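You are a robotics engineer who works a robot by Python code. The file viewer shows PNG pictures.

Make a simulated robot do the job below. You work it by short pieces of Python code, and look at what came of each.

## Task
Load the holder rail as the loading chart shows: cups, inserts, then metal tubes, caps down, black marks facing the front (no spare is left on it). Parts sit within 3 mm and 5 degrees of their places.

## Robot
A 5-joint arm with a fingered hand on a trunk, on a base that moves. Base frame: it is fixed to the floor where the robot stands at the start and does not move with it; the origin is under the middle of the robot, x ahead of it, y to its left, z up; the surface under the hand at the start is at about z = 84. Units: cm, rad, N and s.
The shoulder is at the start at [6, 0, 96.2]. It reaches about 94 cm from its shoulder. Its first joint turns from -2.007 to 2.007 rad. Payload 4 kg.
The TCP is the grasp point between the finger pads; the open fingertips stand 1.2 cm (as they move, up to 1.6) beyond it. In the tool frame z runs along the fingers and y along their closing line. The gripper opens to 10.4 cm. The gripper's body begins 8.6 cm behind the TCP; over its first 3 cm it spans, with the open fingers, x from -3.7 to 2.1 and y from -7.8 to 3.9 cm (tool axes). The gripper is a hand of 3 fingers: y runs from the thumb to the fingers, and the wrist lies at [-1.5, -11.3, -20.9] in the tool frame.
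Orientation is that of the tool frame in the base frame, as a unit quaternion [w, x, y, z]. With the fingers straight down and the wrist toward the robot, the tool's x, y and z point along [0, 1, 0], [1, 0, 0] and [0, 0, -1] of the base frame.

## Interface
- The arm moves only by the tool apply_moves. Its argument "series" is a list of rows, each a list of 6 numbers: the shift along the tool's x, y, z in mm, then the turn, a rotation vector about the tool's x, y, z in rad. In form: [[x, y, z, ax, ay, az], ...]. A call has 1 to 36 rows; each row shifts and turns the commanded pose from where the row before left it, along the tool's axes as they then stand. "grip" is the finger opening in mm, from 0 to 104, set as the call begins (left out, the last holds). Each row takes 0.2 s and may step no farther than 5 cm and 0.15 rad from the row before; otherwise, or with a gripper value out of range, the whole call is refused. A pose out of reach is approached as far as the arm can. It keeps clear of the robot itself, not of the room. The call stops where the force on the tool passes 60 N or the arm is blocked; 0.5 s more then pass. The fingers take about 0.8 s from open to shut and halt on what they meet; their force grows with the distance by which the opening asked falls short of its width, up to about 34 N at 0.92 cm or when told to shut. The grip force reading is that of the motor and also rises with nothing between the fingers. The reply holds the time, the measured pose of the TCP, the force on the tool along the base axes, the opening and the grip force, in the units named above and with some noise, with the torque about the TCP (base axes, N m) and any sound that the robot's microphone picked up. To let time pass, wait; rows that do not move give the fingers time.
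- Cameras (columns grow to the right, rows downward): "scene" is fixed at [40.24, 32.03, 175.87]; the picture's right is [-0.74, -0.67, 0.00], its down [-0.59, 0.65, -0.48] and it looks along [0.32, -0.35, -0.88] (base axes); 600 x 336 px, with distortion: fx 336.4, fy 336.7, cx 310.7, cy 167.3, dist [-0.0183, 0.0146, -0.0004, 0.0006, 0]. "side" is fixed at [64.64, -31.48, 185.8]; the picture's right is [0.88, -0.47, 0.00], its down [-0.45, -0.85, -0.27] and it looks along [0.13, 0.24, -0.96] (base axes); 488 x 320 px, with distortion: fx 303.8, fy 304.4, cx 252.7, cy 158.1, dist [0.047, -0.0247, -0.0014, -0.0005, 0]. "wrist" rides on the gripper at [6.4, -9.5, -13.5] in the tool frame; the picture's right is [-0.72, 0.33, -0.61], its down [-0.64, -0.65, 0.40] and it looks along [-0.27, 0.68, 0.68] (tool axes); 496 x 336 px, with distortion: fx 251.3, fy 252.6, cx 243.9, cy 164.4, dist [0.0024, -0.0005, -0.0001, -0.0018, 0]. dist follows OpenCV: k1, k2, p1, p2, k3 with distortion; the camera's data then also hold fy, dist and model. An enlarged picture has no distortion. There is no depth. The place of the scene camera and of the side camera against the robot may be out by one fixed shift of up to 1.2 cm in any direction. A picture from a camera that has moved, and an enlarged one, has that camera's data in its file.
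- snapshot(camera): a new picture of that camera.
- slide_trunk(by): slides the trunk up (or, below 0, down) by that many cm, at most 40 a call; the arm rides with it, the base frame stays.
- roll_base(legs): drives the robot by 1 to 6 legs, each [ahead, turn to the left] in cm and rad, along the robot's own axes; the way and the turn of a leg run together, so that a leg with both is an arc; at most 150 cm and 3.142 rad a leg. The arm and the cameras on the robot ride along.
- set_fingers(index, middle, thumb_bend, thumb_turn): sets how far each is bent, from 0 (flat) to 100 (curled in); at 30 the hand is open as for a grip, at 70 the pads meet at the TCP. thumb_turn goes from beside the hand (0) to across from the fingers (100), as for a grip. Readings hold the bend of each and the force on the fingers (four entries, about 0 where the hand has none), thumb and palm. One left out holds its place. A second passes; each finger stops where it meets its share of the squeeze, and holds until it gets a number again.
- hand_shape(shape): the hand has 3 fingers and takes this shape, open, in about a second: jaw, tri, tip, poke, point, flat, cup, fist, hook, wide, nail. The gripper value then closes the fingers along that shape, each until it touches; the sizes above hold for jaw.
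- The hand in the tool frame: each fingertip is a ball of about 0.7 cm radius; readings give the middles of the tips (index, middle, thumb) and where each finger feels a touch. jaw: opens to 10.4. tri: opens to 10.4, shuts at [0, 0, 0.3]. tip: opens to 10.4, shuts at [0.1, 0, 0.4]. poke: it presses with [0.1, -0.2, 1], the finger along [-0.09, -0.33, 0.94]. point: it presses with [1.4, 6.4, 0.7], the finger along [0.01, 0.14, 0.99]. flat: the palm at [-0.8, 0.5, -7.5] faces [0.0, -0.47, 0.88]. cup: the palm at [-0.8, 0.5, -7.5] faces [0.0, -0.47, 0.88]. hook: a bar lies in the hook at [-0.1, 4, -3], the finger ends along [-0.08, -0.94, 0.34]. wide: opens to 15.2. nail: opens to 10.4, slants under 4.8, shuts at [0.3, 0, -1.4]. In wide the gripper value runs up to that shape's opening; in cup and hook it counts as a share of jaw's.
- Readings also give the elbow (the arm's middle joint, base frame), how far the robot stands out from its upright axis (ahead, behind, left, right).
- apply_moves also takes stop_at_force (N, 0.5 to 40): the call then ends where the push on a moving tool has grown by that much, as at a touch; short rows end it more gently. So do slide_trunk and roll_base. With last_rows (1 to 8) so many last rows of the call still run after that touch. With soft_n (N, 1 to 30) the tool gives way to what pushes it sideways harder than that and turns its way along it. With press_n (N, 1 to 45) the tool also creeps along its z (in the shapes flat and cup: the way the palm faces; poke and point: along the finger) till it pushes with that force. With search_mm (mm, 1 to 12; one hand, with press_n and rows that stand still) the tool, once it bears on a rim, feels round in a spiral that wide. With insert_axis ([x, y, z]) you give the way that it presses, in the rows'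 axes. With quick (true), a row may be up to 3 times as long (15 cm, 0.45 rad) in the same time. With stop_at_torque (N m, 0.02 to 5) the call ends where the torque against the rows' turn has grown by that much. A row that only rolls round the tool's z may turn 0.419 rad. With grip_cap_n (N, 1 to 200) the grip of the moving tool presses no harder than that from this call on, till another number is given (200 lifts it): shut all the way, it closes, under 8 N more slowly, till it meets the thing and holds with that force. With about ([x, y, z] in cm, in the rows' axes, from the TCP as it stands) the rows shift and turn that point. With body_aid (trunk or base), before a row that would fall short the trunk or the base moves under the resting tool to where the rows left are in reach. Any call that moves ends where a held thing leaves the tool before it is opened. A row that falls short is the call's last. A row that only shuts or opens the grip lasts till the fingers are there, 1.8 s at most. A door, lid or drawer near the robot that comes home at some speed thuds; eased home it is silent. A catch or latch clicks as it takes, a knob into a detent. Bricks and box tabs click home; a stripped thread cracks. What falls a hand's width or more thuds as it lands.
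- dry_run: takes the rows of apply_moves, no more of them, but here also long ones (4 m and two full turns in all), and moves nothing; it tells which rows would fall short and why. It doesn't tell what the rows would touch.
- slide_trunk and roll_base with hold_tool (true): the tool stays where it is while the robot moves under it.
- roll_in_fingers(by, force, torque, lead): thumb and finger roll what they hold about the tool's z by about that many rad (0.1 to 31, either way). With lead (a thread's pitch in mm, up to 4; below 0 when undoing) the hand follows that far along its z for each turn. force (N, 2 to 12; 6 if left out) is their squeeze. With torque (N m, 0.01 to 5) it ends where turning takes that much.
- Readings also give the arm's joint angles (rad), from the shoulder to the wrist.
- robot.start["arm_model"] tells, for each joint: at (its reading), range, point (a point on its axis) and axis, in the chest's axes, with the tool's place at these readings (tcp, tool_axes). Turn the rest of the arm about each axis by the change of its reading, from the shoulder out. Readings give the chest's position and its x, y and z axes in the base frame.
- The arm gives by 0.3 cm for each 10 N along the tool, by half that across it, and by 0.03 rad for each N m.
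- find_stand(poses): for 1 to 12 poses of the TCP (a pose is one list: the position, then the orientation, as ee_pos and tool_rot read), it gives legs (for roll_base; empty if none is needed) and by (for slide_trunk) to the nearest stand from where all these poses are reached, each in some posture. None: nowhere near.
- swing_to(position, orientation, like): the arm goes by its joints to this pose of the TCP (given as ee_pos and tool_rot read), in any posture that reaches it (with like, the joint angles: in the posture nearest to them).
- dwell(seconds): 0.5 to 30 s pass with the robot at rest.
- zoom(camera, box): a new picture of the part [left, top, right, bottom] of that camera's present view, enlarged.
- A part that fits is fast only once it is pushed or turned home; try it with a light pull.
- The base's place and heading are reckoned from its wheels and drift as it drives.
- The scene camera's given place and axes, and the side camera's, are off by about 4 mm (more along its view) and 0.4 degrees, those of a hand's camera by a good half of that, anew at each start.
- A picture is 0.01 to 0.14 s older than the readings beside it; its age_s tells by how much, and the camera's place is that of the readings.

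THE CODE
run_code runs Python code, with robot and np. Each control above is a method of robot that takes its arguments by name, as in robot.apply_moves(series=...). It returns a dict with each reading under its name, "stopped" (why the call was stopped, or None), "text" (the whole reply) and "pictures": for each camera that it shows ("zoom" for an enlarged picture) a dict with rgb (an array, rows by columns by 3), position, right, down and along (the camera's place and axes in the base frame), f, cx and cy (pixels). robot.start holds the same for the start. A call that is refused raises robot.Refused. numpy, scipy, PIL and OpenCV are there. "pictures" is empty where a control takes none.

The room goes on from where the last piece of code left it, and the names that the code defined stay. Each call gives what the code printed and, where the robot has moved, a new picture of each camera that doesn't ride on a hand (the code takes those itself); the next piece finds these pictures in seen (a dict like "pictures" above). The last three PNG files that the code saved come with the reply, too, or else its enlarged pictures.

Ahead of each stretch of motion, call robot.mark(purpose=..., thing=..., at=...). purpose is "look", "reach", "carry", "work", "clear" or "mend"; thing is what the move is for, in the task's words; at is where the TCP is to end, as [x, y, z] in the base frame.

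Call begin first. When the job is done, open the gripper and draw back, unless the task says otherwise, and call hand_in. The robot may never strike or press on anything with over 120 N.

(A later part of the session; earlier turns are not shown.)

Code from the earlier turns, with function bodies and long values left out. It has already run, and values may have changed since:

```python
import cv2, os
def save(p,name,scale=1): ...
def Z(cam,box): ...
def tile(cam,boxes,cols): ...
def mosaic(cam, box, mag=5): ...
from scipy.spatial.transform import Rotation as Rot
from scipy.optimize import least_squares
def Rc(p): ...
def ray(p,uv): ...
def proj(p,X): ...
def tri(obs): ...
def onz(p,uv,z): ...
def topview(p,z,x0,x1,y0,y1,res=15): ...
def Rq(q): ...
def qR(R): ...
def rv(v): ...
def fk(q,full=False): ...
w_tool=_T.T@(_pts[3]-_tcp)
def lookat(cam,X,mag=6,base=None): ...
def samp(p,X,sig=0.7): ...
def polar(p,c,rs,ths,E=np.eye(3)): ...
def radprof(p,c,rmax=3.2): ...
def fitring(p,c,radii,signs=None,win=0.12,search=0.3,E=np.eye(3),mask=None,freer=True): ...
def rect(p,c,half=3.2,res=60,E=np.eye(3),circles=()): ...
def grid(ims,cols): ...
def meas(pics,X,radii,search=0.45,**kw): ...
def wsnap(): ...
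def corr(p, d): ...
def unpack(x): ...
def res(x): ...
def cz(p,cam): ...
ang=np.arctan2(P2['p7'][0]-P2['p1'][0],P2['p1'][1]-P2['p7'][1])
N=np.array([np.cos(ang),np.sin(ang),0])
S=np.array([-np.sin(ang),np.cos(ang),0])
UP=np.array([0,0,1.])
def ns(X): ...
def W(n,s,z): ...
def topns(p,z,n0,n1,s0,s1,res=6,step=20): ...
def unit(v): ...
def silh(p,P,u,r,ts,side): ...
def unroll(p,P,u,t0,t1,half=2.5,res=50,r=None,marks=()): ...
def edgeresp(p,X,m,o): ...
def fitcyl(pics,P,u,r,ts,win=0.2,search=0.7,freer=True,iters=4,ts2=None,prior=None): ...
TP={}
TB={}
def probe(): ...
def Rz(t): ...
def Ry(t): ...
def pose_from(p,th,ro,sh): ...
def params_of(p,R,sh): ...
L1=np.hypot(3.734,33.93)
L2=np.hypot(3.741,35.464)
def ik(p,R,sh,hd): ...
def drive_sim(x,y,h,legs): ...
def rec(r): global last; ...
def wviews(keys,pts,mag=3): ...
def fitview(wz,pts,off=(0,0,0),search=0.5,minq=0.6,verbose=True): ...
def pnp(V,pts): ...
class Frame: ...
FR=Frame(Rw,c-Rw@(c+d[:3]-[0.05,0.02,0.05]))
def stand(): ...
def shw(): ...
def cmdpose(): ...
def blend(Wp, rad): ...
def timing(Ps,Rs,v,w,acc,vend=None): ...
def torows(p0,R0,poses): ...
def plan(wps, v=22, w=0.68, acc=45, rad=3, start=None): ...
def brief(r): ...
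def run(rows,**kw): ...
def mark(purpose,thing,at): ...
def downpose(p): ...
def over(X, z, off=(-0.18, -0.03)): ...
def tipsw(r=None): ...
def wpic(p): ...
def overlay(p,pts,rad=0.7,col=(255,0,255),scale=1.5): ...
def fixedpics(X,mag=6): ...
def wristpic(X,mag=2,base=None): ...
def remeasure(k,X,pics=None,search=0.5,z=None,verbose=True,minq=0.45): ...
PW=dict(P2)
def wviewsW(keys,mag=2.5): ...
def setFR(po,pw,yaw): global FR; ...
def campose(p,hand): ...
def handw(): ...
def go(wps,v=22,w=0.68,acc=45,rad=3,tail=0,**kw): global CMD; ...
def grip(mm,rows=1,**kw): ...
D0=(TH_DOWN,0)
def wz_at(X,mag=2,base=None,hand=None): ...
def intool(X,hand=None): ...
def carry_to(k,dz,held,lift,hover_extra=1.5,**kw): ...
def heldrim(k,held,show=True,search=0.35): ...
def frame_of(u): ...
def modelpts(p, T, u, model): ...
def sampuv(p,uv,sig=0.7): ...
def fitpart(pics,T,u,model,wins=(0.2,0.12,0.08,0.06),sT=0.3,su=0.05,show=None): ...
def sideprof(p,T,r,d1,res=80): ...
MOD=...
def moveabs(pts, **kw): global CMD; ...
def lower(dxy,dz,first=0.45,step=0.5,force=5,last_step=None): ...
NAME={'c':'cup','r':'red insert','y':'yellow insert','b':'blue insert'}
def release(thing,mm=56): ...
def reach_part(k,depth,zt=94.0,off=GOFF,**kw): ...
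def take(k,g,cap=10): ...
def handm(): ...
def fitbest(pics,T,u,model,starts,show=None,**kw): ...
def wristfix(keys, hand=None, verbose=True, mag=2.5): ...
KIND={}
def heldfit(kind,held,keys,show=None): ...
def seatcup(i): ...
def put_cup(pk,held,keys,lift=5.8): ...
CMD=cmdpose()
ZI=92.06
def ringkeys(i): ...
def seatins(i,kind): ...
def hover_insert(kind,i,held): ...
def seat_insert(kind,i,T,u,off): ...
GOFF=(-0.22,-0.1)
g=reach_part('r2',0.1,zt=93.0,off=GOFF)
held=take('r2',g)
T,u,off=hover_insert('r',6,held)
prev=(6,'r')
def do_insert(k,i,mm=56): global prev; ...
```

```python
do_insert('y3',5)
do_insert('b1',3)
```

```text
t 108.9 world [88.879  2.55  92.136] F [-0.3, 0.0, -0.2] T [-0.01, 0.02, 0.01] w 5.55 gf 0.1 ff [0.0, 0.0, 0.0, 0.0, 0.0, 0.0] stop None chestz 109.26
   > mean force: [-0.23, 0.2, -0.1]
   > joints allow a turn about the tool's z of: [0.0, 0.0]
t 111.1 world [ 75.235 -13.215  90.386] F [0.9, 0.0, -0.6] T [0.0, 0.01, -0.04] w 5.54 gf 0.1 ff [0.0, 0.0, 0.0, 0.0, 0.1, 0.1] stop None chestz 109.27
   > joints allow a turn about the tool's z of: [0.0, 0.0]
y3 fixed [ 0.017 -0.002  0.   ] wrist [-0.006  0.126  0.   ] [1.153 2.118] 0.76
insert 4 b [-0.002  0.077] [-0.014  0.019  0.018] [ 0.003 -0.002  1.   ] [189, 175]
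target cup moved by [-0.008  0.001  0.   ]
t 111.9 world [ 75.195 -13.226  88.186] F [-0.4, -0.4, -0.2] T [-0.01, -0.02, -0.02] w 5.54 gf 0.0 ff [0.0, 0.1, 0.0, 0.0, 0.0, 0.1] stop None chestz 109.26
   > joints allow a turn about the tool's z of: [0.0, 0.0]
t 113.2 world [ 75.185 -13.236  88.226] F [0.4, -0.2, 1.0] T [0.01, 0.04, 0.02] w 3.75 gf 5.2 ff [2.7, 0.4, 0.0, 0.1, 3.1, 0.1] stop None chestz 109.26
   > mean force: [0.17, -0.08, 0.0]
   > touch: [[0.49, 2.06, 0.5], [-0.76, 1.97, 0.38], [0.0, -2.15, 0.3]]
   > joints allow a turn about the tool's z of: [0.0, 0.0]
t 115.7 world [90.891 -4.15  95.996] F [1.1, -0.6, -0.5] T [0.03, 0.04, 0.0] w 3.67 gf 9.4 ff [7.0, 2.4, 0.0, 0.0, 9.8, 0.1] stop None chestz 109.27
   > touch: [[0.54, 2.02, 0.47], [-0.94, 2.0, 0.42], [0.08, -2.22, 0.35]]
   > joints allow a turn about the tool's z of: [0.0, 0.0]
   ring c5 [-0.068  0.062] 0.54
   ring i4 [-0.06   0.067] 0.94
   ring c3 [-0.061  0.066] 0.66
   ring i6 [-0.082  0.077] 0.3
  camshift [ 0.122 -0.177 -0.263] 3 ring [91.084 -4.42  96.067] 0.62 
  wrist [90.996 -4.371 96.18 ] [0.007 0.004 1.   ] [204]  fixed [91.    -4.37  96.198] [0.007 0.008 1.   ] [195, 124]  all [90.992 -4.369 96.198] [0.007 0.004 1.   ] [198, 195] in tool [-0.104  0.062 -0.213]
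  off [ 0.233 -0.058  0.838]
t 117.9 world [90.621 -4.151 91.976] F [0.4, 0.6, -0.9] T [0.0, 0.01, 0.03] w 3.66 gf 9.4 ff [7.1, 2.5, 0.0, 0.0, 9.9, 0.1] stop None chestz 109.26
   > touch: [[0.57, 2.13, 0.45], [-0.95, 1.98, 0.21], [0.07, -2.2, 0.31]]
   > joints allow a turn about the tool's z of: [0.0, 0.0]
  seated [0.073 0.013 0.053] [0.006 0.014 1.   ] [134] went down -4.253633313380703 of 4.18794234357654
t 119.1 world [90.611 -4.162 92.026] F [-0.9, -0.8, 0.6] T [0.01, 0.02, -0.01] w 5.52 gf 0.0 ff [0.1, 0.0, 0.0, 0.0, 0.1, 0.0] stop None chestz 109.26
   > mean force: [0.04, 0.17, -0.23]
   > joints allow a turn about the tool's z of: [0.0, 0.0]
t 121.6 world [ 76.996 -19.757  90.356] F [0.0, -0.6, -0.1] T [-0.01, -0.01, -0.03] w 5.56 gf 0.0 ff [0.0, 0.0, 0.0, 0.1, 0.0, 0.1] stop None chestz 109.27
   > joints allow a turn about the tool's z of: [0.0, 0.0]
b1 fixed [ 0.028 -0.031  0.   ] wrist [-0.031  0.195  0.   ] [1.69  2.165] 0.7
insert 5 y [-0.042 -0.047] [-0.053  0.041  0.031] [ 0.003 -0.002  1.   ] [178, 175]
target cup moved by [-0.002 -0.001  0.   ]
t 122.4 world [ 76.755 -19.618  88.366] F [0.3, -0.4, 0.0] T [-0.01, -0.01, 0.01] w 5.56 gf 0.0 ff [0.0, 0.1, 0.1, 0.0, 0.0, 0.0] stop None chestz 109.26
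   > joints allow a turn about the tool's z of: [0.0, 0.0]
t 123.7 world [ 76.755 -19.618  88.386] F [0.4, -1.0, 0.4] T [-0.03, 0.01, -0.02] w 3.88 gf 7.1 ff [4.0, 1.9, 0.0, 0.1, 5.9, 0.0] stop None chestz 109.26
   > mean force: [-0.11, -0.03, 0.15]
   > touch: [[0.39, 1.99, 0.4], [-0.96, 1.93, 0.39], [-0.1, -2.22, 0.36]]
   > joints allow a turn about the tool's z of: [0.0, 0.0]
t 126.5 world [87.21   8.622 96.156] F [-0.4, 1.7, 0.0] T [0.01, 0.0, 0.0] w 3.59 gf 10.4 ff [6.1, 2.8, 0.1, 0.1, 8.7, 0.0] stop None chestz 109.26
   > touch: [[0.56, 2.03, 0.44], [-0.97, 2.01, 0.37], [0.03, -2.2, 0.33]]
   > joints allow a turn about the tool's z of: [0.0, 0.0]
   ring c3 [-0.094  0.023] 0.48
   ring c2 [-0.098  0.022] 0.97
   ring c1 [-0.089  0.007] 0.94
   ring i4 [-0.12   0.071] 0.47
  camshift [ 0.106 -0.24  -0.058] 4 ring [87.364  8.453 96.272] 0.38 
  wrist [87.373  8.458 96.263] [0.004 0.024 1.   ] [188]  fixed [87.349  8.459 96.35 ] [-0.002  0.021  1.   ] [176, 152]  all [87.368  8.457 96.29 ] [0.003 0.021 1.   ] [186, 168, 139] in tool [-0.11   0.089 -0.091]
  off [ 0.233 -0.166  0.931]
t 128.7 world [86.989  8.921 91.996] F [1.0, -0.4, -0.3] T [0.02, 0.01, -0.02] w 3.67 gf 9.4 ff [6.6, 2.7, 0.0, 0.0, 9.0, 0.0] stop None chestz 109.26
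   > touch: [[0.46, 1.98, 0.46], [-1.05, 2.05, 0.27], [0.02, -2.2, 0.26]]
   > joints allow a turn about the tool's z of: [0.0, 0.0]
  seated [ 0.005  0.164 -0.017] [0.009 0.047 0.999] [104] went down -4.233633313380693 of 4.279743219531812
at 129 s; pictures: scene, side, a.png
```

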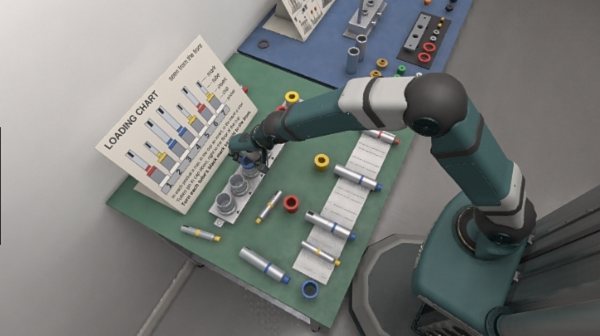

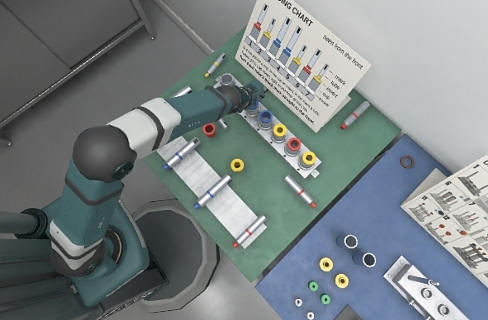

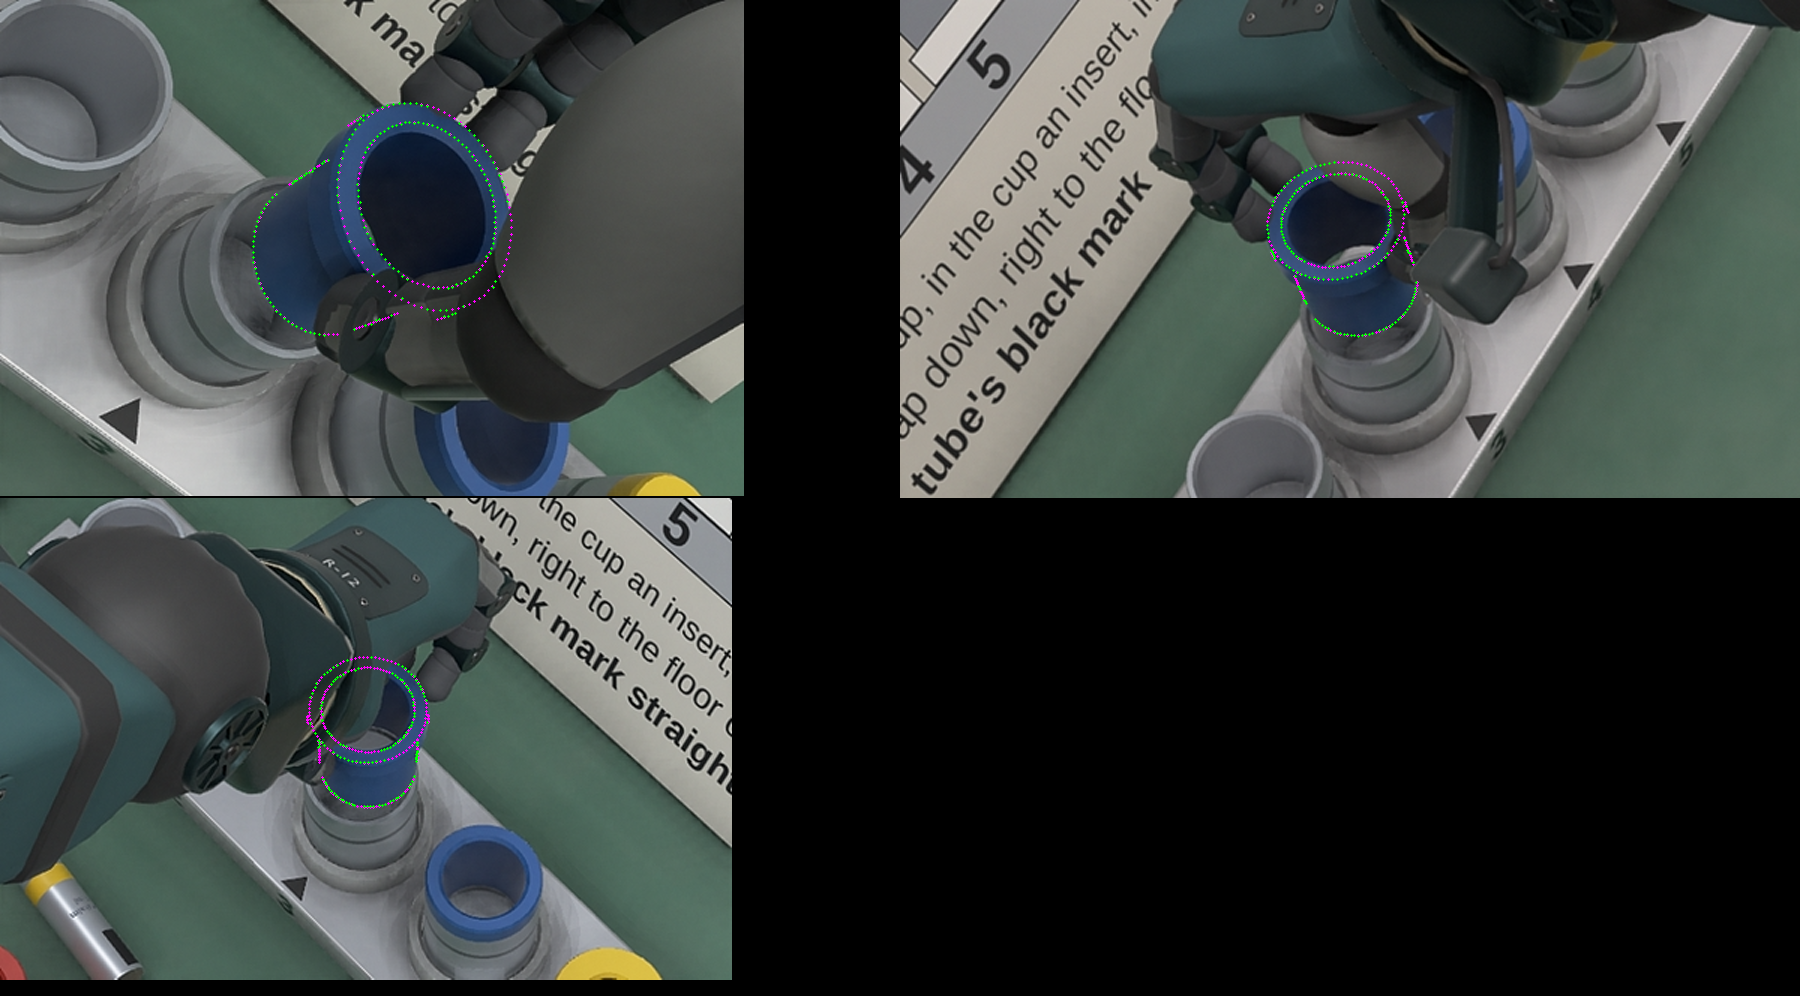

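```python
ZI=92.08
do_insert('y2',2,mm=53)
do_insert('r1',1,mm=55)
```

```text
t 129.7 world [86.969  8.941 92.046] F [-0.2, 0.1, 0.6] T [0.0, -0.04, 0.01] w 5.18 gf 0.1 ff [0.0, 0.0, 0.1, 0.0, 0.0, 0.0] stop None chestz 109.26
   > mean force: [0.17, -0.27, -0.12]
   > joints allow a turn about the tool's z of: [0.0, 0.0]
t 132.1 world [72.956 -7.186 90.426] F [0.3, -0.8, -0.5] T [0.03, 0.01, -0.04] w 5.19 gf 0.0 ff [0.0, 0.1, 0.0, 0.1, 0.0, 0.0] stop None chestz 109.27
   > joints allow a turn about the tool's z of: [0.0, 0.0]
y2 fixed [ 0.013 -0.01   0.   ] wrist [-0.017  0.196  0.   ] [1.154 2.117] 0.73
insert 3 b [-0.136  0.066] [-0.027  0.077 -0.007] [0.004 0.002 1.   ] [185, 179]
target cup moved by [ 0.001 -0.001  0.   ]
t 133.1 world [72.916 -7.187 88.356] F [-0.6, 0.0, 0.4] T [0.01, 0.01, 0.0] w 5.19 gf 0.1 ff [0.0, 0.0, 0.0, 0.0, 0.0, 0.0] stop None chestz 109.26
   > joints allow a turn about the tool's z of: [0.0, 0.0]
t 134.6 world [72.916 -7.167 88.346] F [0.8, -0.3, -0.3] T [0.0, 0.0, 0.01] w 3.72 gf 10.6 ff [6.7, 2.5, 0.0, 0.0, 9.2, 0.0] stop None chestz 109.26
   > mean force: [0.08, 0.09, 0.09]
   > touch: [[0.5, 2.1, 0.35], [-0.93, 1.96, 0.44], [0.04, -2.1, 0.28]]
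   > joints allow a turn about the tool's z of: [0.0, 0.0]
t 137.2 world [85.31  14.953 96.616] F [0.3, 0.5, -0.7] T [0.01, -0.03, -0.01] w 3.71 gf 9.4 ff [6.6, 2.5, 0.0, 0.1, 8.8, 0.0] stop None chestz 109.27
   > touch: [[0.45, 2.04, 0.45], [-0.9, 1.93, 0.36], [-0.07, -2.16, 0.25]]
   > joints allow a turn about the tool's z of: [0.0, 0.0]
   ring c2 [ 0.066 -0.091] 0.45
   ring c1 [ 0.068 -0.054] 1.0
   ring i3 [ 0.074 -0.167] 0.52
  camshift [-0.149 -0.176  0.244] 3 ring [85.421 14.876 96.574] 0.59 
  wrist [85.405 14.889 96.602] [ 0.016 -0.     1.   ] [189]  fixed [85.426 14.865 96.625] [0.016 0.005 1.   ] [193, 176]  all [85.432 14.882 96.583] [0.017 0.005 1.   ] [182, 184, 172] in tool [-0.137  0.081 -0.127]
  off [-0.067 -0.051  1.224]
t 139.5 world [85.469 15.104 91.926] F [1.4, -0.4, 1.8] T [0.01, -0.05, 0.0] w 3.71 gf 9.9 ff [6.8, 2.8, 0.1, 0.0, 9.2, 0.1] stop None chestz 109.27
   > touch: [[0.54, 2.08, 0.4], [-0.97, 1.99, 0.46], [-0.05, -2.16, 0.27]]
   > joints allow a turn about the tool's z of: [0.0, 0.0]
  seated [0.143 0.086 0.057] [ 0.01  -0.005  1.   ] [122] went down -4.303633313380686 of 4.553286804970813
t 140.5 world [85.399 15.134 91.756] F [0.1, -0.6, 0.8] T [0.02, 0.01, 0.02] w 5.32 gf 0.0 ff [0.0, 0.0, 0.0, 0.1, 0.0, 0.0] stop None chestz 109.26
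   > mean force: [0.57, 0.02, 0.61]
   > joints allow a turn about the tool's z of: [0.0, 0.0]
t 142.7 world [70.219  8.801 90.496] F [0.9, 0.6, -0.6] T [0.01, -0.02, 0.02] w 5.32 gf 0.0 ff [0.0, 0.0, 0.0, 0.1, 0.0, 0.0] stop None chestz 109.27
   > joints allow a turn about the tool's z of: [0.0, 0.0]
r1 fixed [ 0.002 -0.008  0.   ] wrist [-0.069  0.071  0.   ] [1.443 2.11 ] 0.7
insert 2 y [0.104 0.033] [ 0.168  0.051 -0.026] [0.004 0.    1.   ] [174, 190]
target cup moved by [-0.001 -0.     0.   ]
t 143.6 world [70.199  8.871 88.526] F [0.9, 0.0, -0.2] T [-0.01, 0.03, 0.02] w 5.32 gf 0.0 ff [0.1, 0.1, 0.0, 0.0, 0.0, 0.1] stop None chestz 109.26
   > joints allow a turn about the tool's z of: [0.0, 0.0]
t 145.0 world [70.189  8.871 88.546] F [-0.7, 0.3, 0.3] T [0.03, -0.02, 0.0] w 3.71 gf 9.9 ff [5.8, 2.6, 0.0, 0.0, 8.6, 0.0] stop None chestz 109.26
   > mean force: [-0.01, 0.16, 0.29]
   > touch: [[0.58, 2.1, 0.41], [-0.94, 2.08, 0.33], [0.07, -2.06, 0.29]]
   > joints allow a turn about the tool's z of: [0.0, 0.0]
t 147.4 world [83.728 21.476 96.196] F [0.5, -0.8, -0.6] T [0.02, 0.0, 0.01] w 3.7 gf 9.8 ff [6.4, 2.9, 0.0, 0.0, 9.3, 0.0] stop None chestz 109.27
   > touch: [[0.54, 2.1, 0.41], [-0.88, 1.93, 0.41], [0.05, -2.15, 0.31]]
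   > joints allow a turn about the tool's z of: [0.0, 0.0]
   ring c1 [-0.097 -0.007] 0.45
   ring i2 [-0.104  0.078] 0.68
  camshift [ 0.028 -0.1    0.032] 2 ring [83.853 21.305 96.362] 0.46 
  wrist [83.92  21.317 96.29 ] [0.008 0.009 1.   ] [181]  fixed [83.9   21.319 96.374] [0.002 0.002 1.   ] [170, 179]  all [83.908 21.322 96.338] [0.006 0.005 1.   ] [156, 171, 173] in tool [-0.162  0.128 -0.028]
  off [0.155 0.049 0.978]
t 149.7 world [83.469 21.364 91.976] F [0.0, -0.6, 0.5] T [0.01, 0.04, 0.0] w 3.7 gf 9.3 ff [6.5, 3.1, 0.1, 0.1, 9.3, 0.1] stop None chestz 109.27
   > touch: [[0.51, 2.06, 0.43], [-0.91, 2.06, 0.32], [0.04, -2.15, 0.3]]
   > joints allow a turn about the tool's z of: [0.0, 0.0]
  seated [-0.023  0.033 -0.006] [0.049 0.048 0.998] [96] went down -4.253633313380703 of 4.307851564308808
at 150 s; pictures: scene, side, a.png
```

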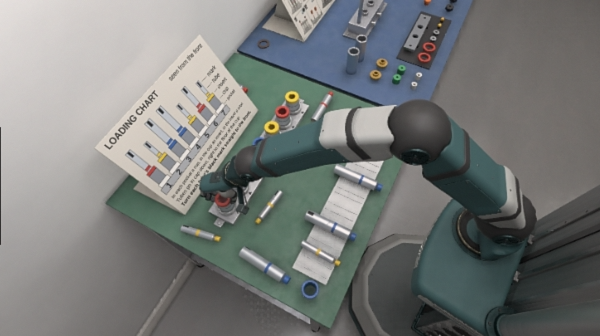

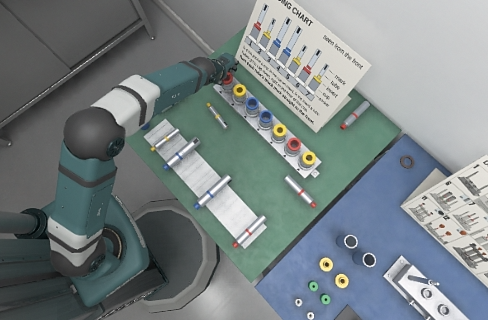

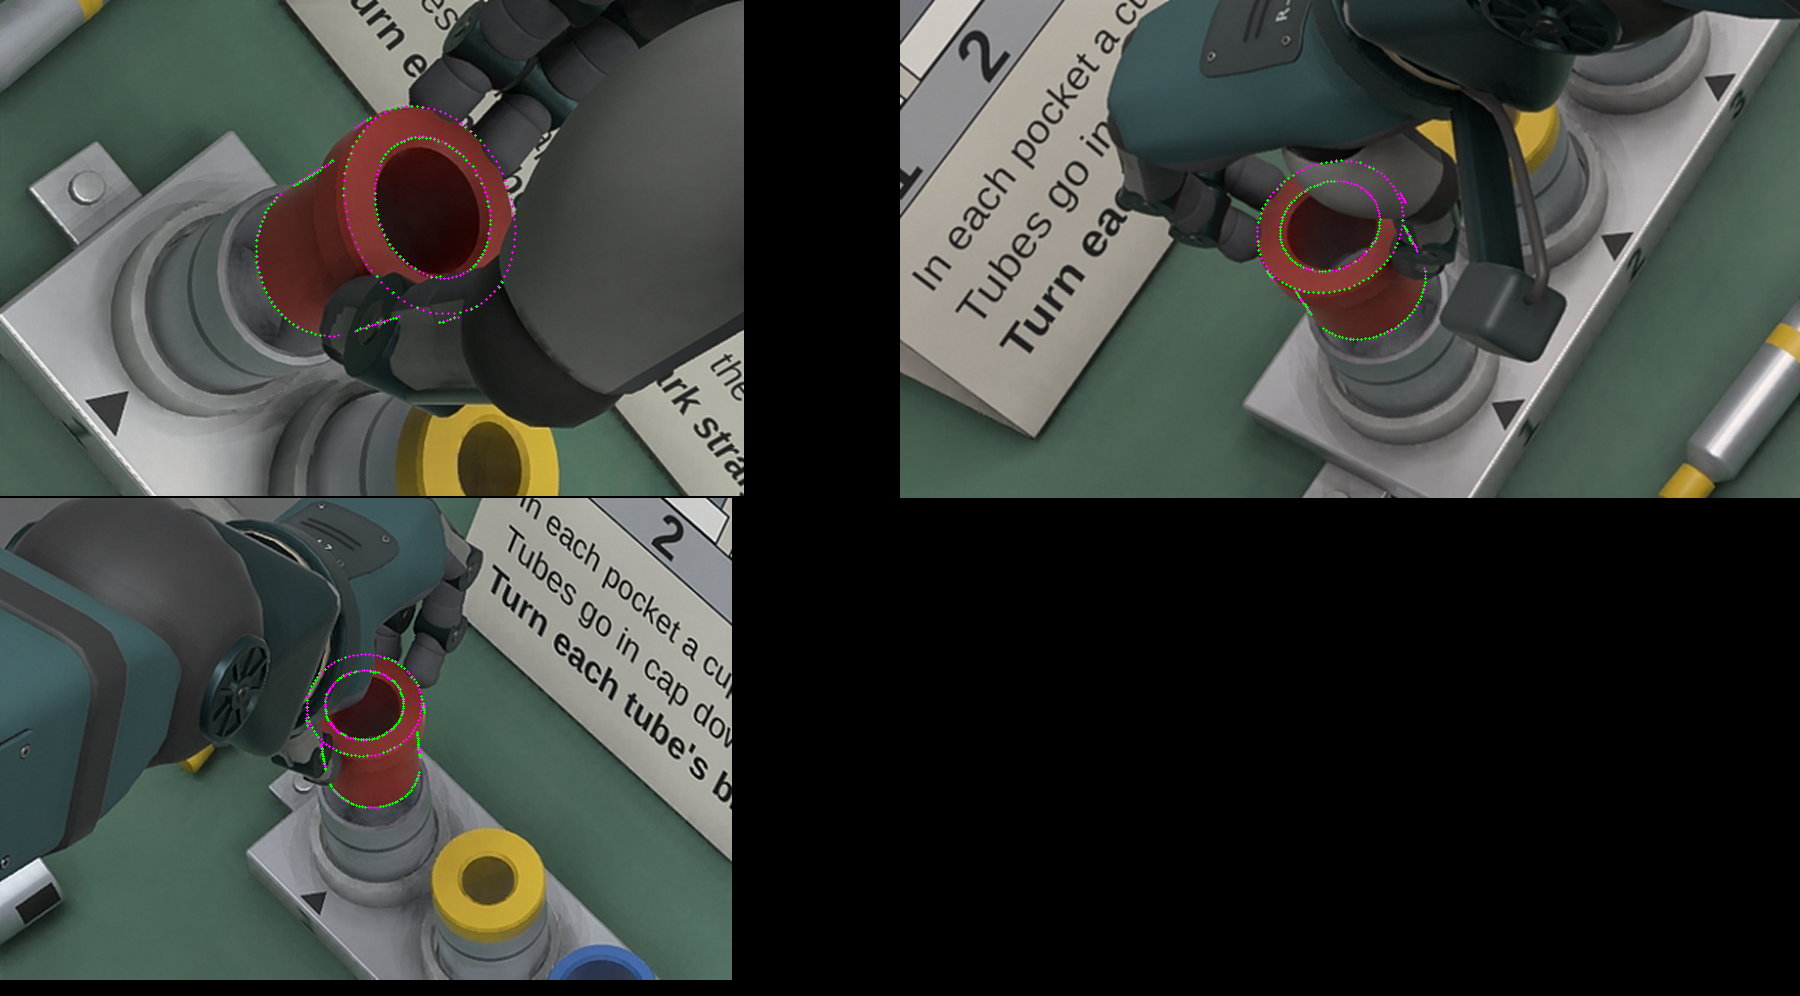

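```python
TUBE={'Y':dict(r=0.95,L=11.75,rc=0.64),'R':dict(r=1.25,L=13.65,rc=0.82),'B':dict(r=1.5,L=15.2,rc=1.0)}
def tmodel(K,d0=0.3,d1=None,cap=True,tail=True):
    t=TUBE[K];r,L=t['r'],t['L']
    m=[('sil',d0,d1 or L-2.2,r),('ring',L-6.88,r,0,'near'),('ring',L-6.08,r,0,'near')]
    if tail: m.append(('ring',0,r,0,'near'))
    if cap: m.append(('sil',L-1.2,L-0.1,t['rc']))
    return m
def unwrap(p,T,u,r,ref,d0=-0.3,d1=2.6,res=60,step=1.0):
    # columns: angle about u from ref (deg), rows: depth from the tail
    e1=unit(ref-(ref@u)*u);e2=np.cross(u,e1); th=np.radians(np.arange(-180,180,step)); dd=np.arange(d0,d1,1/res)
    rad=np.cos(th)[:,None]*e1+np.sin(th)[:,None]*e2
    X=T+r*rad[None]-dd[:,None,None]*u
    uv=proj(p,X).astype(np.float32); im=cv2.remap(p['rgb'],uv[...,0],uv[...,1],cv2.INTER_CUBIC).copy()
    v=p['position']-(T+r*rad); v=v-np.outer(v@u,u); vis=(v*rad).sum(1)/np.linalg.norm(v,axis=1)
    im[:,vis<0.02]=(0,0,90); return im,vis
def ticks(im,step=1.0,lab=''):
    im=cv2.copyMakeBorder(im,22,0,0,0,cv2.BORDER_CONSTANT,value=(0,0,0))
    for a in range(-180,180,10):
        x=int((a+180)/step); cv2.line(im,(x,22),(x,16 if a%30 else 12),(255,255,0),1)
        if a%30==0: cv2.putText(im,str(a),(x-10,10),0,0.35,(255,255,0),1)
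    cv2.putText(im,lab,(2,40),0,0.5,(255,255,255),1); return im
TT={};ims=[]
for k in ['Y2','R1','Y1','Y3','B1','B2','B3','R2']:
    b=TB[k];K=k[0];u=b['u'].copy();u[2]=0;u=unit(u);P=b['P'].copy();P[2]=(84.57 if k in('Y3','B2','B3','R2') else 84.0)+TUBE[K]['r']
    if k=='Y3': P=W(50.85,-2.1,P[2]);u=N
    T=P+TUBE[K]['L']*u; pics=fixedpics(T-6.5*u,5)
    pics=pics+[q_ for q_ in TP[k][:2] if not(k in('Y3','B2') and q_ is TP[k][1]) and not(k=='B3' and q_ is TP[k][0])]
    T2,u2,n_=fitbest(pics,T,u,tmodel(K),[np.zeros(3),0.2*u,-0.2*u],wins=(0.25,0.15,0.08,0.05),su=0.02)
    TT[k]=dict(T=T2,u=u2);print(k,ns(T2),np.degrees(np.arctan2(u2@S,u2@N)).round(2),u2[2].round(4),n_,'z',round(T[2],2))
    ims+=[ticks(unwrap(q_,T2,u2,TUBE[K]['r'],UP,res=40,step=0.5)[0],0.5,k) for q_ in pics[-2:]]
save(grid(ims,2),'a.png')
```

```text
Y2 [ 75.159 -13.057  85.199] -97.23 0.0399 [251, 282, 255, 274] z 84.95
R1 [ 77.98  -40.283  85.228] 89.86 -0.0046 [307, 290, 291, 294] z 85.25
Y1 [94.568  9.43  84.933] 10.5 -0.0044 [231, 81, 243, 282] z 84.95
Y3 [62.577 -2.132 85.285] -1.97 0.0741 [245, 198, 245] z 85.52
B1 [75.815  7.305 85.438] -4.52 -0.0054 [318, 119, 311, 313] z 85.5
B2 [64.979 -9.805 86.003] -0.04 -0.0013 [306, 313, 310] z 86.07
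B3 [ 64.014 -27.026  85.982] 0.03 -0.0034 [314, 310, 309] z 86.07
R2 [ 63.401 -44.735  85.758] -0.03 -0.004 [57, 285, 313, 286] z 85.82
at 150 s; pictures: a.png
```

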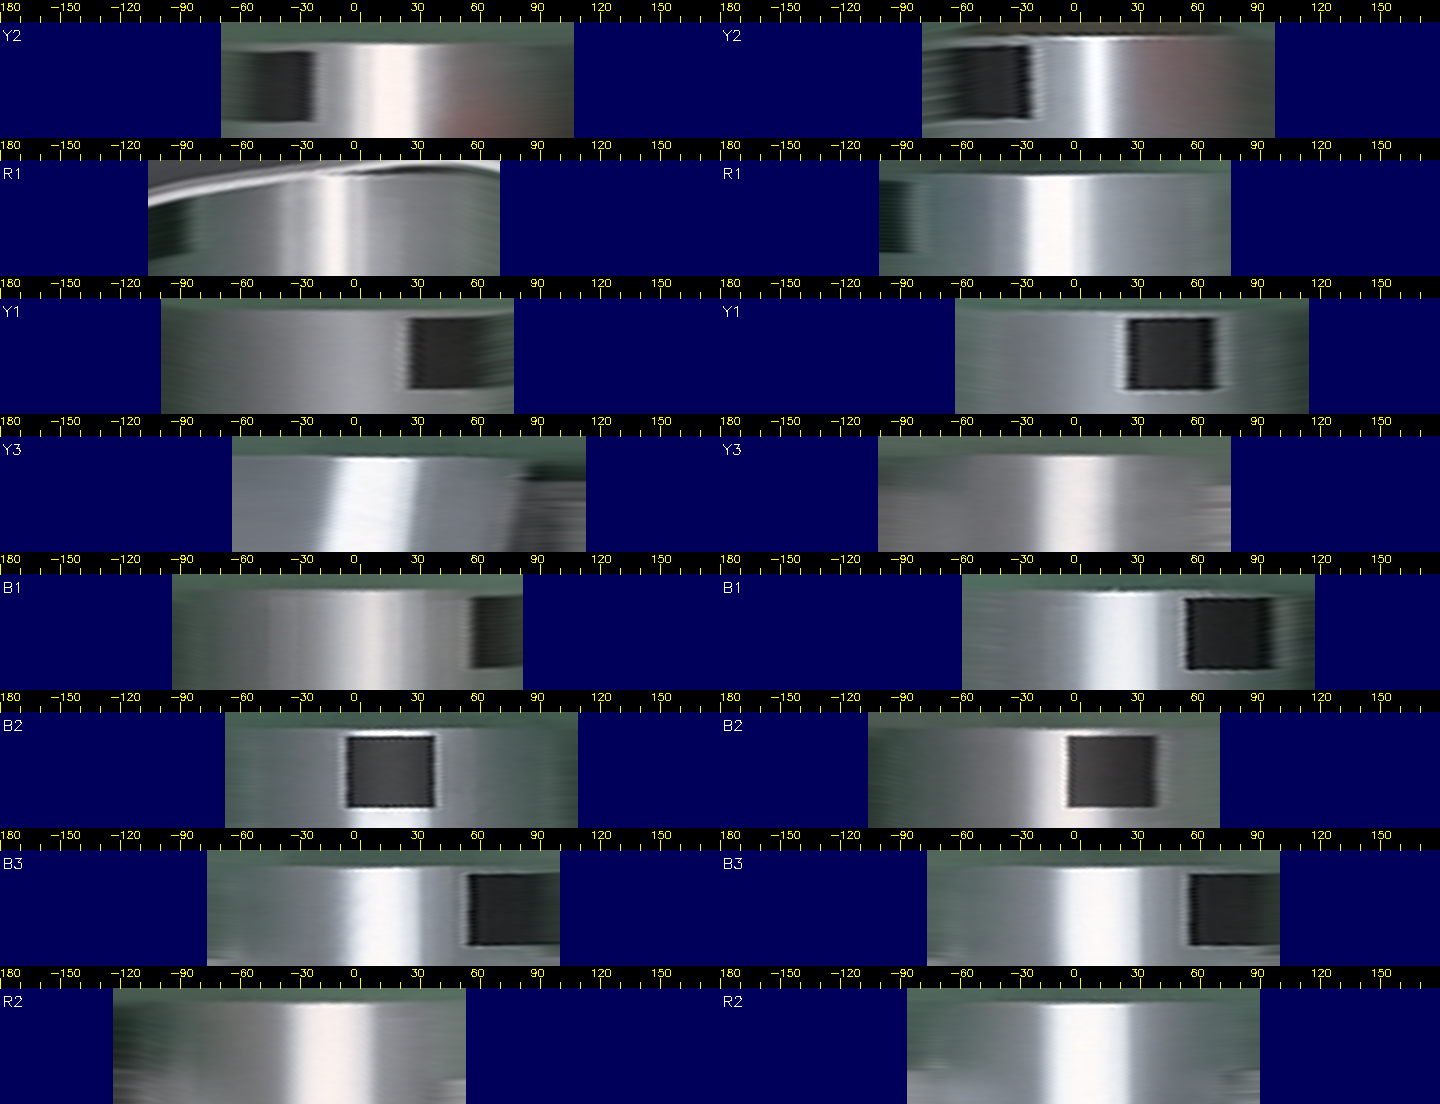

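```python
from scipy.optimize import brentq
def lying(k,pics=None,verbose=True):
    K=k[0];z=(84.55 if k in('Y3','B2','B3','R2') else 83.99)+TUBE[K]['r']
    T=TT[k]['T'].copy();u=TT[k]['u'].copy();u[2]=0;u=unit(u);T[2]=z
    pics=pics or fixedpics(T-6.5*u,5); outs=[]
    for p in pics:
        try: T2,u2,n_=fitbest([p],T,u,tmodel(K),[np.zeros(3),0.2*np.cross(UP,u),-0.2*np.cross(UP,u)],wins=(0.2,0.12,0.08,0.05),su=0.03,sT=0.2)
        except Exception: continue
        f=lambda X:p['position']+(X-p['position'])*(z-p['position'][2])/(X[2]-p['position'][2])
        a,b=f(T2),f(T2-9*u2); outs.append((a,unit(a-b),n_[0]))
        if verbose: print('  ',k,ns(a),np.degrees(np.arctan2((a-b)@S,(a-b)@N)).round(2),n_)
    return outs
def setlying(k,outs,minn=200):
    o=[x for x in outs if x[2]>minn]; TT[k]=dict(T=np.mean([x[0] for x in o],0),u=unit(np.mean([x[1] for x in o],0)))
TT['Y2']=dict(T=W(75.23,-13.09,84.94),u=unit(W(np.cos(np.radians(-96.65)),np.sin(np.radians(-96.65)),0)))
for k in ('Y2','R1'): setlying(k,lying(k))
PC=np.array([-0.12,0,0.38])
def grasp_R(u,sig,phi,psi):
    ut=np.array([sig*np.cos(phi),0,-np.sin(phi)]); yt=np.array([0,1.,0]); zt=np.cross(ut,yt)
    h=sig*np.cross(-UP,u); yw=np.cos(psi)*h-np.sin(psi)*UP
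    return np.array([u,yw,np.cross(u,yw)]).T@np.array([ut,yt,zt]),ut
def solve_grasp(T,u,dg,sig,psi,sh,lift=0.0):
    def f(phi):
        R,ut=grasp_R(u,sig,phi,psi); p=T-dg*u+lift*UP-R@PC; return params_of(p,R,sh)[2]
    g=np.radians(np.arange(-60,61,5)); v=[f(x) for x in g]; sol=[brentq(f,g[i],g[i+1]) for i in range(len(g)-1) if v[i]*v[i+1]<0]
    if not sol: return None
    phi=min(sol,key=abs); R,ut=grasp_R(u,sig,phi,psi); p=T-dg*u+lift*UP-R@PC; th,ro,_=params_of(p,R,sh)
    return dict(p=p,R=R,th=th,ro=ro,phi=phi,ut=ut,Tt=R.T@(T-p))
def solve_place(Tt,ut,Tw,sh,guess=None):
    # tail point Tt / axis ut (tool) -> tail at Tw, axis up
    x0=np.r_[Tw,guess if guess is not None else (np.pi/2+0.2,-np.sign(ut[0])*np.pi/2)]
    def f(x):
        R=pose_from(x[:3],x[3],x[4],sh); return np.r_[x[:3]+R@Tt-Tw,20*(R@ut-UP)]
    best=None
    for ro in ([x0[4]] if guess is not None else (np.pi/2,-np.pi/2)):
        x0[4]=ro; s=least_squares(f,x0)
        if s.cost<1e-8 and 0.8<s.x[3]<3.1: best=s.x
    x=best; return dict(p=x[:3],th=x[3],ro=x[4],R=pose_from(x[:3],x[3],x[4],sh))
def chain(pts,n=4):
    o=[]
    for a,b in zip(pts[:-1],pts[1:]): o+=list(np.linspace(a,b,n,endpoint=False))
    return o+[np.array(pts[-1],float)]
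def handspheres(yf):
    o=[]
    o+=chain([(0.6,yf,0.4,0.72),(0.8,yf+0.95,-1.3,0.95),(1.1,0.75*yf+2.6,-4.0,1.05),(1.2,2.6,-8.6,1.25)])
    o+=chain([(-1.1,yf,0.4,0.72),(-1.2,yf+0.95,-1.3,0.95),(-1.4,0.75*yf+2.6,-4.0,1.05),(-1.5,2.6,-8.6,1.25)])
    o+=chain([(0,-yf,0.3,0.8),(0,-yf-0.7,-1.3,1.05),(0,-0.6*yf-2.9,-4.6,1.4),(-0.2,-5.4,-8.0,2.2)])
    o+=chain([(-0.8,1,-9.6,2.9),(-1.0,-3.5,-12,3.2),(-1.5,-7.1,-15.3,4.4),(-1.5,-11.3,-20.9,5.6)])
    o+=chain([(6.4,-9.6,-14.0,2.2),(2,-9,-17,1.2)])
    return np.array(o)
def chartdist(X):
    n,s,z=X@N,X@S,X[...,2]; d=np.array([15.1,26.1]);Ln=np.linalg.norm(d);d=d/Ln
    n0=96.6+(5.3-s)/41.6*0.8; t=np.clip((n-n0)*d[0]+(z-84.3)*d[1],0,Ln)
    return np.sqrt((n-n0-t*d[0])**2+(z-84.3-t*d[1])**2+(s-np.clip(s,-36.3,5.4))**2)
def vcyl(X,c,r,z1):
    dr=np.hypot(X[...,0]-c[0],X[...,1]-c[1])-r; dz=X[...,2]-z1
    return np.where((dr>0)&(dz>0),np.hypot(dr,dz),np.maximum(dr,dz))
def segd(X,a,b):
    t=np.clip((X-a)@(b-a)/((b-a)@(b-a)),0,1); return np.linalg.norm(X-a-t[:,None]*(b-a),axis=1)
PLACED={};LYING=['Y1','Y2','Y3','B1','B2','B3','R1','R2'];ZF=86.1
def clearance(p,R,yf,skip=(),tube=None,sh=None,skipins=None):
    H=handspheres(yf);X=p+H[:,:3]@R.T;r=H[:,3]
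    if sh is not None:
        w=p+R@w_tool; d=w-sh; rr=np.hypot(d[0],d[1]);D=np.linalg.norm(d); cb=np.clip((D*D-L1*L1-L2*L2)/(2*L1*L2),-1,1); b=np.arccos(cb)
        a1=np.arctan2(rr,d[2])-np.arctan2(L2*np.sin(b),L1+L2*np.cos(b)); el=sh+L1*np.r_[np.sin(a1)*d[:2]/rr,np.cos(a1)]
        X=np.vstack([X,np.linspace(w,el,8)[1:]]);r=np.r_[r,np.full(7,6.5)]
    def dist(X,r,held=False):
        o={'table':(X[:,2]-r-84).min(),'chart':(chartdist(X)-r).min(),'b3':(vcyl(X,PW['b3'],2.2,88.5)-r).min()}
        for i in range(1,8):
            if not(held and i==skipins): o['ins%d'%i]=(vcyl(X,PW['p%d'%i],2.3,92.1)-r).min()
        for i,K in PLACED.items():
            if i not in skip: o['tube%d'%i]=(vcyl(X,PW['p%d'%i],TUBE[K]['r']+0.15,ZF+TUBE[K]['L'])-r).min()
        for k in LYING:
            if k not in skip: o[k]=(segd(X,TT[k]['T']-0.6*TT[k]['u'],TT[k]['T']-(TUBE[k[0]]['L']-0.6)*TT[k]['u'])-r-TUBE[k[0]]['r']).min()
        return o
    o=dist(X,r)
    if tube is not None:
        Tt,ut,K=tube; Y=p+(Tt-np.linspace(0.6,TUBE[K]['L']-0.7,12)[:,None]*ut)@R.T
        o.update({'held-'+k:v for k,v in dist(Y,np.full(12,TUBE[K]['r']),True).items()})
    return o
def worst(os,n=5):
    m={}
    for o in os:
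        for k,v in o.items(): m[k]=min(m.get(k,99),v)
    return {k:round(float(v),2) for k,v in sorted(m.items(),key=lambda x:x[1])[:n]}
MARK={'Y2':-45,'R1':-107,'Y1':46,'B1':76,'B2':15,'B3':76,'Y3':180,'R2':180}
def az(v): return np.degrees(np.arctan2(v@S,v@N))
def wrap(a): return (a+180)%360-180
def study(k,i,dg,sig,psi,sh,hd,lift=0.1):
    K=k[0];G=solve_grasp(TT[k]['T'],TT[k]['u'],dg,sig,np.radians(psi),sh,lift)
    if G is None: print(k,'no grasp');return
    Pl=solve_place(G['Tt'],G['ut'],np.r_[PW['p%d'%i][:2],ZF+TUBE[K]['L']],sh)
    m=Pl['R']@G['R'].T@rv(TT[k]['u']*np.radians(MARK[k]))@UP; yf=TUBE[K]['r']+0.7
    print(k,'->',i,'phi',np.degrees(G['phi']).round(1),'pick',ik(G['p'],G['R'],sh,hd),'place',ik(Pl['p'],Pl['R'],sh,hd),'turn needed',wrap(180-az(m)).round(0))
    print('   pick',worst([clearance(G['p'],G['R'],y,skip=(k,),sh=sh) for y in(yf,yf+0.7)],4),'place',worst([clearance(Pl['p']+dz*UP,Pl['R'],yf+0.5,skip=(k,),sh=sh) for dz in(0,3,7)],5))
    return G,Pl
sh,hd=shw();print(ns(sh),np.degrees(hd-ang))
study('Y2',7,2.1,-1,0,sh,hd);PLACED={7:'Y'};study('R1',6,1.8,1,0,sh,hd);study('R1',6,1.8,1,-12,sh,hd);PLACED={}
```

```text
Y2 [ 75.259 -12.86   84.94 ] -96.61 [287]
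   Y2 [ 75.241 -12.951  84.94 ] -96.56 [284]
   R1 [ 77.973 -40.292  85.24 ] 90.0 [302]
   R1 [ 77.977 -40.287  85.24 ] 89.92 [315]
[ 23.664 -20.479 109.186] -7.3692520883156245
Y2 -> 7 phi 11.2 pick (array([-0.265,  0.565,  2.12 , -0.214,  0.317]), np.float64(40.5)) place (array([ 0.138,  0.717,  2.016, -1.007, -1.452]), np.float64(43.4)) turn needed 98.0
   pick {'table': 0.11, 'ins3': 3.59, 'ins2': 3.73, 'B2': 5.01} place {'ins6': 2.19, 'ins7': 2.2, 'ins5': 3.91, 'table': 5.94, 'B3': 7.89}
R1 -> 6 phi 17.0 pick (array([ 0.242,  0.655,  1.91 , -0.125, -0.47 ]), np.float64(46.2)) place (array([ 0.157,  0.647,  2.093, -0.933,  1.389]), np.float64(41.2)) turn needed 85.0
   pick {'table': 0.39, 'ins7': 0.53, 'tube7': 1.73, 'ins6': 2.88} place {'tube7': 0.3, 'ins6': 4.19, 'ins7': 4.38, 'ins5': 5.59, 'ins4': 9.83}
R1 -> 6 phi 21.2 pick (array([ 0.243,  0.662,  2.054, -0.498, -0.46 ]), np.float64(42.3)) place (array([ 0.158,  0.613,  2.086, -0.835,  1.341]), np.float64(41.4)) turn needed 72.0
   pick {'table': 0.02, 'ins7': 1.53, 'tube7': 2.73, 'ins6': 3.24} place {'tube7': 0.24, 'ins6': 4.21, 'ins7': 4.48, 'ins5': 5.6, 'ins4': 9.86}
at 150 s; pictures: 686_zoom.png, 687_zoom.png, 688_zoom.png
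```

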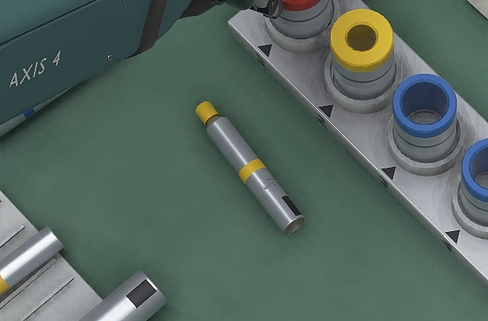

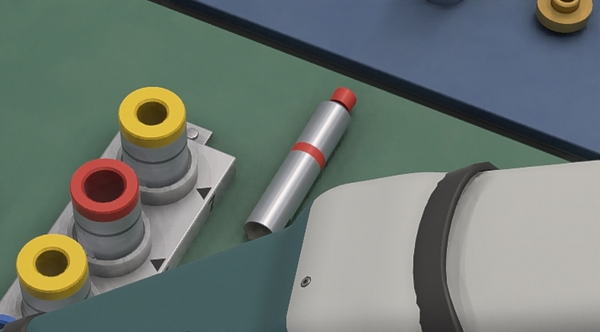

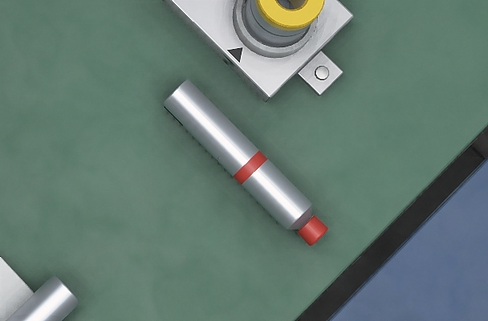

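```python
def showhand(pics,yf,P,R,scale=1.6):
    out=[]
    for p in pics:
        im=cv2.resize(p['rgb'],None,fx=scale,fy=scale,interpolation=cv2.INTER_CUBIC)
        Hs=handspheres(yf)
        for j,h in enumerate(Hs):
            if (j<52 and (j%13)%4) or (j>52 and j<56): continue
            X=P+R@h[:3];u_,v_=(proj(p,X)+0.5)*scale-0.5; dd=(X-p['position'])@p['along']
            if dd>4: cv2.circle(im,(int(u_),int(v_)),int(h[3]*p['f']/dd*scale),(255,0,255),1)
        out.append(im)
    return out
P,R=handm();P=P-[0.03,0.08,0]
ps=fixedpics(P+[-3,0,8],3.2);pw=wz_at(P+R@np.array([0,1,-3]),1.4)
print(last['fingertips'])
save(grid(showhand(ps+[pw],2.7,P,R),2),'a.png')
ps6=fixedpics(P+R@np.array([0,2,-3]),6)
save(grid([cv2.resize(q_['rgb'],None,fx=2,fy=2,interpolation=cv2.INTER_CUBIC) for q_ in ps6+[pw]],2),'b.png')
```

```text
[[0.54, 2.5, 0.31], [-1.12, 2.55, 0.36], [0.0, -2.69, 0.28]]
at 150 s; pictures: a.png
```

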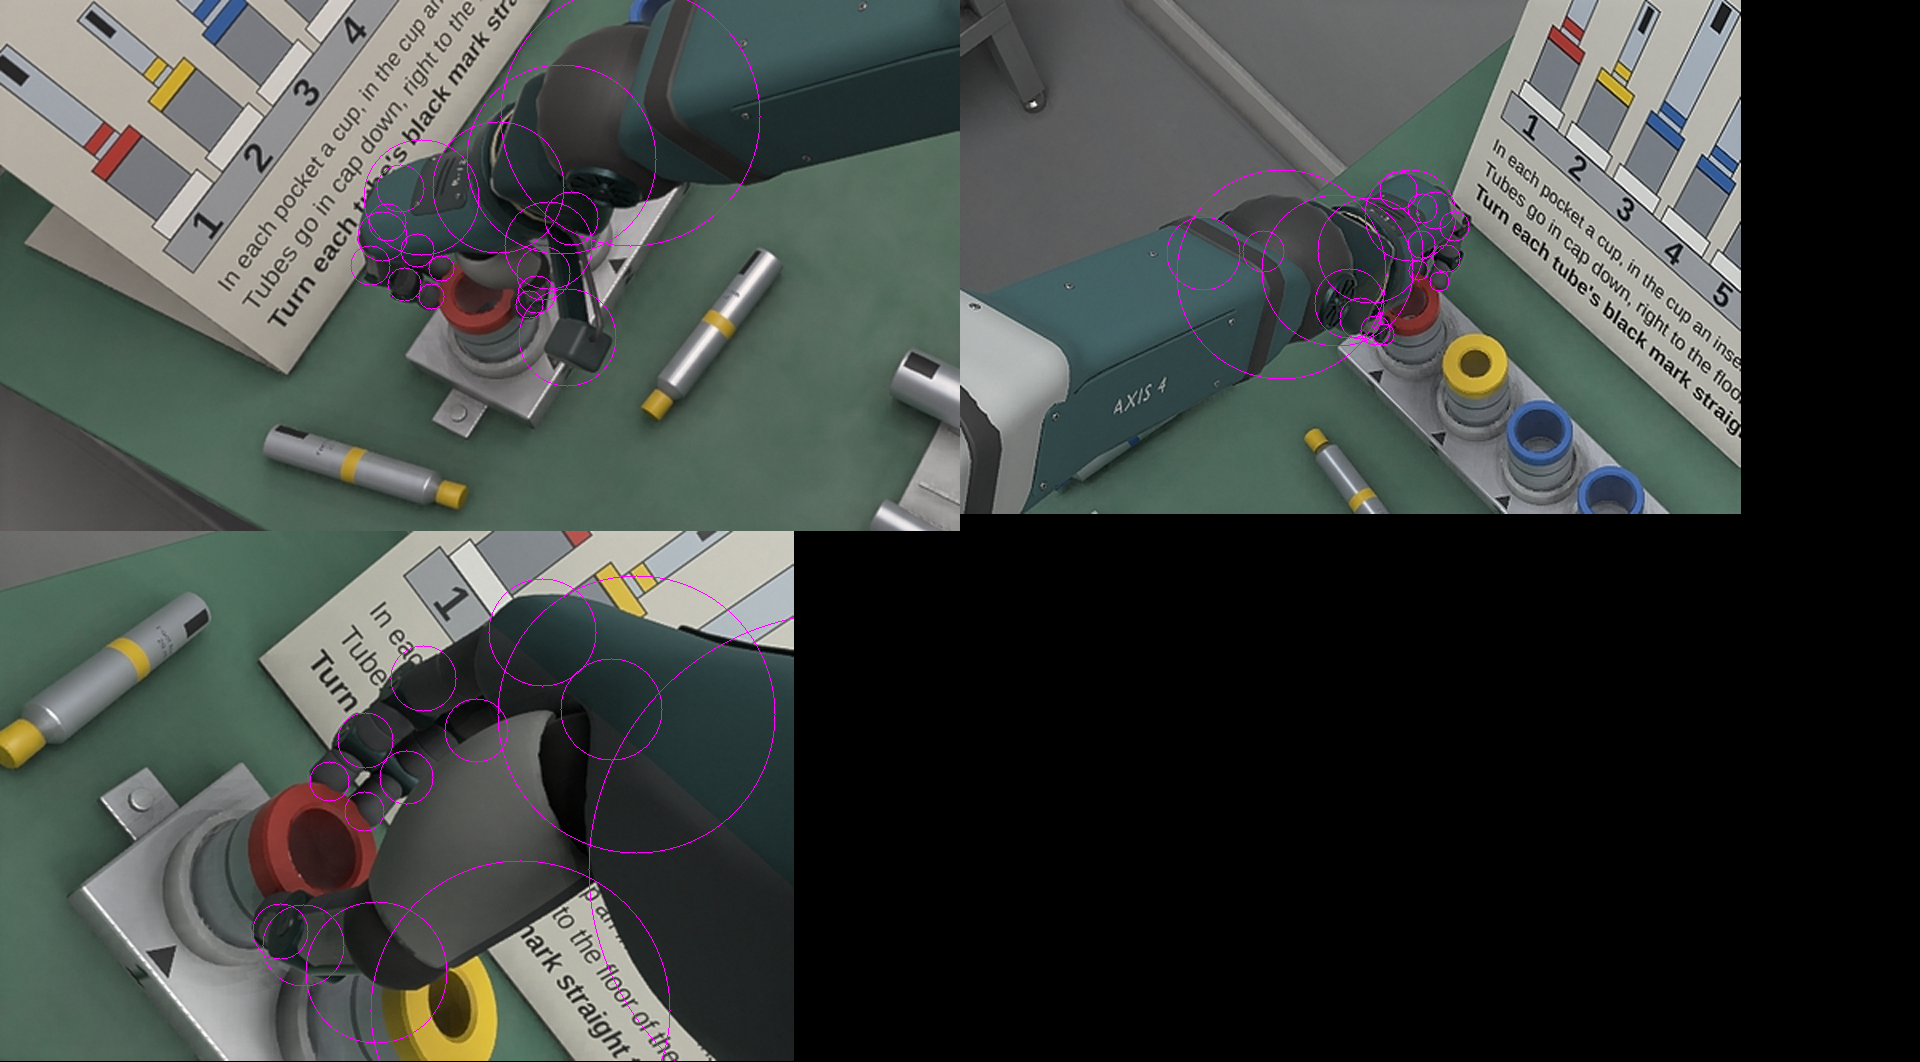

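```python
TN={'Y':'yellow tube','R':'red tube','B':'blue tube'}
def simulate(wps,rad=3,yf=2.4,tube=None,skip=(),skipins=None,frm=0,v=22):
    rows,poses=plan(wps,rad=rad,start=CMD,v=v); sh,hd=shw()
    prevp=[CMD]+poses; os=[]
    for (a,A),(b,B) in list(zip(prevp[:-1],prevp[1:]))[frm:]:
        for t in (0.33,0.66,1):
            Rm=A@rv(t*Rot.from_matrix(A.T@B).as_rotvec()); os.append(clearance(FR.w(a+t*(b-a)),FR.R.T@Rm,yf,skip,tube,sh,skipins))
    print('rows',len(rows),'max step',np.abs(np.array(rows)[:,:3]).max().round(1),np.linalg.norm(np.array(rows)[:,3:],axis=1).max().round(3),worst(os,6)); return rows
def release_up(thing,mm,dz):
    global CMD
    P,_=handw(); mark('clear',thing,P+dz*UP); sh,hd=stand(); th,ro,_=params_of(*CMD,sh)
    rows,poses=plan([(P+dz*UP,th,ro)],v=14,start=CMD); r=run([[0]*6]+rows,grip=mm); CMD=poses[-1]; return r
release_up('red insert',55,2.6)
CMD=cmdpose()
sh,hd=shw();G,Pl=study('Y2',7,2.1,-1,0,sh,hd,lift=0.15)
P,_=handw();h=G['p']+2.6*UP
wps=[(P+[-2,-2,0.7],*D0),(h+[0,0,5],G['th'],G['ro']),(h,G['th'],G['ro'])]
simulate(wps,rad=3,skip=('Y2',))
```

```text
t 151.7 world [83.5   21.165 94.536] F [0.7, -0.1, 0.3] T [0.01, 0.02, -0.02] w 5.41 gf 0.0 ff [0.1, 0.0, 0.0, 0.0, 0.1, 0.0] stop None chestz 109.26
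   > joints allow a turn about the tool's z of: [0.0, 0.0]
Y2 -> 7 phi 11.2 pick (array([-0.265,  0.563,  2.121, -0.213,  0.317]), np.float64(40.5)) place (array([ 0.137,  0.716,  2.017, -1.007, -1.452]), np.float64(43.3)) turn needed 98.0
   pick {'table': 0.16, 'ins3': 3.59, 'ins2': 3.73, 'B2': 5.04} place {'ins6': 2.18, 'ins7': 2.2, 'ins5': 3.9, 'table': 5.94, 'B3': 7.85}
rows 8 max step 30.8 0.128 {'ins1': 1.45, 'ins2': 1.57, 'table': 2.76, 'ins3': 3.55, 'B2': 6.16, 'ins4': 7.16}
at 152 s; pictures: scene, side
```

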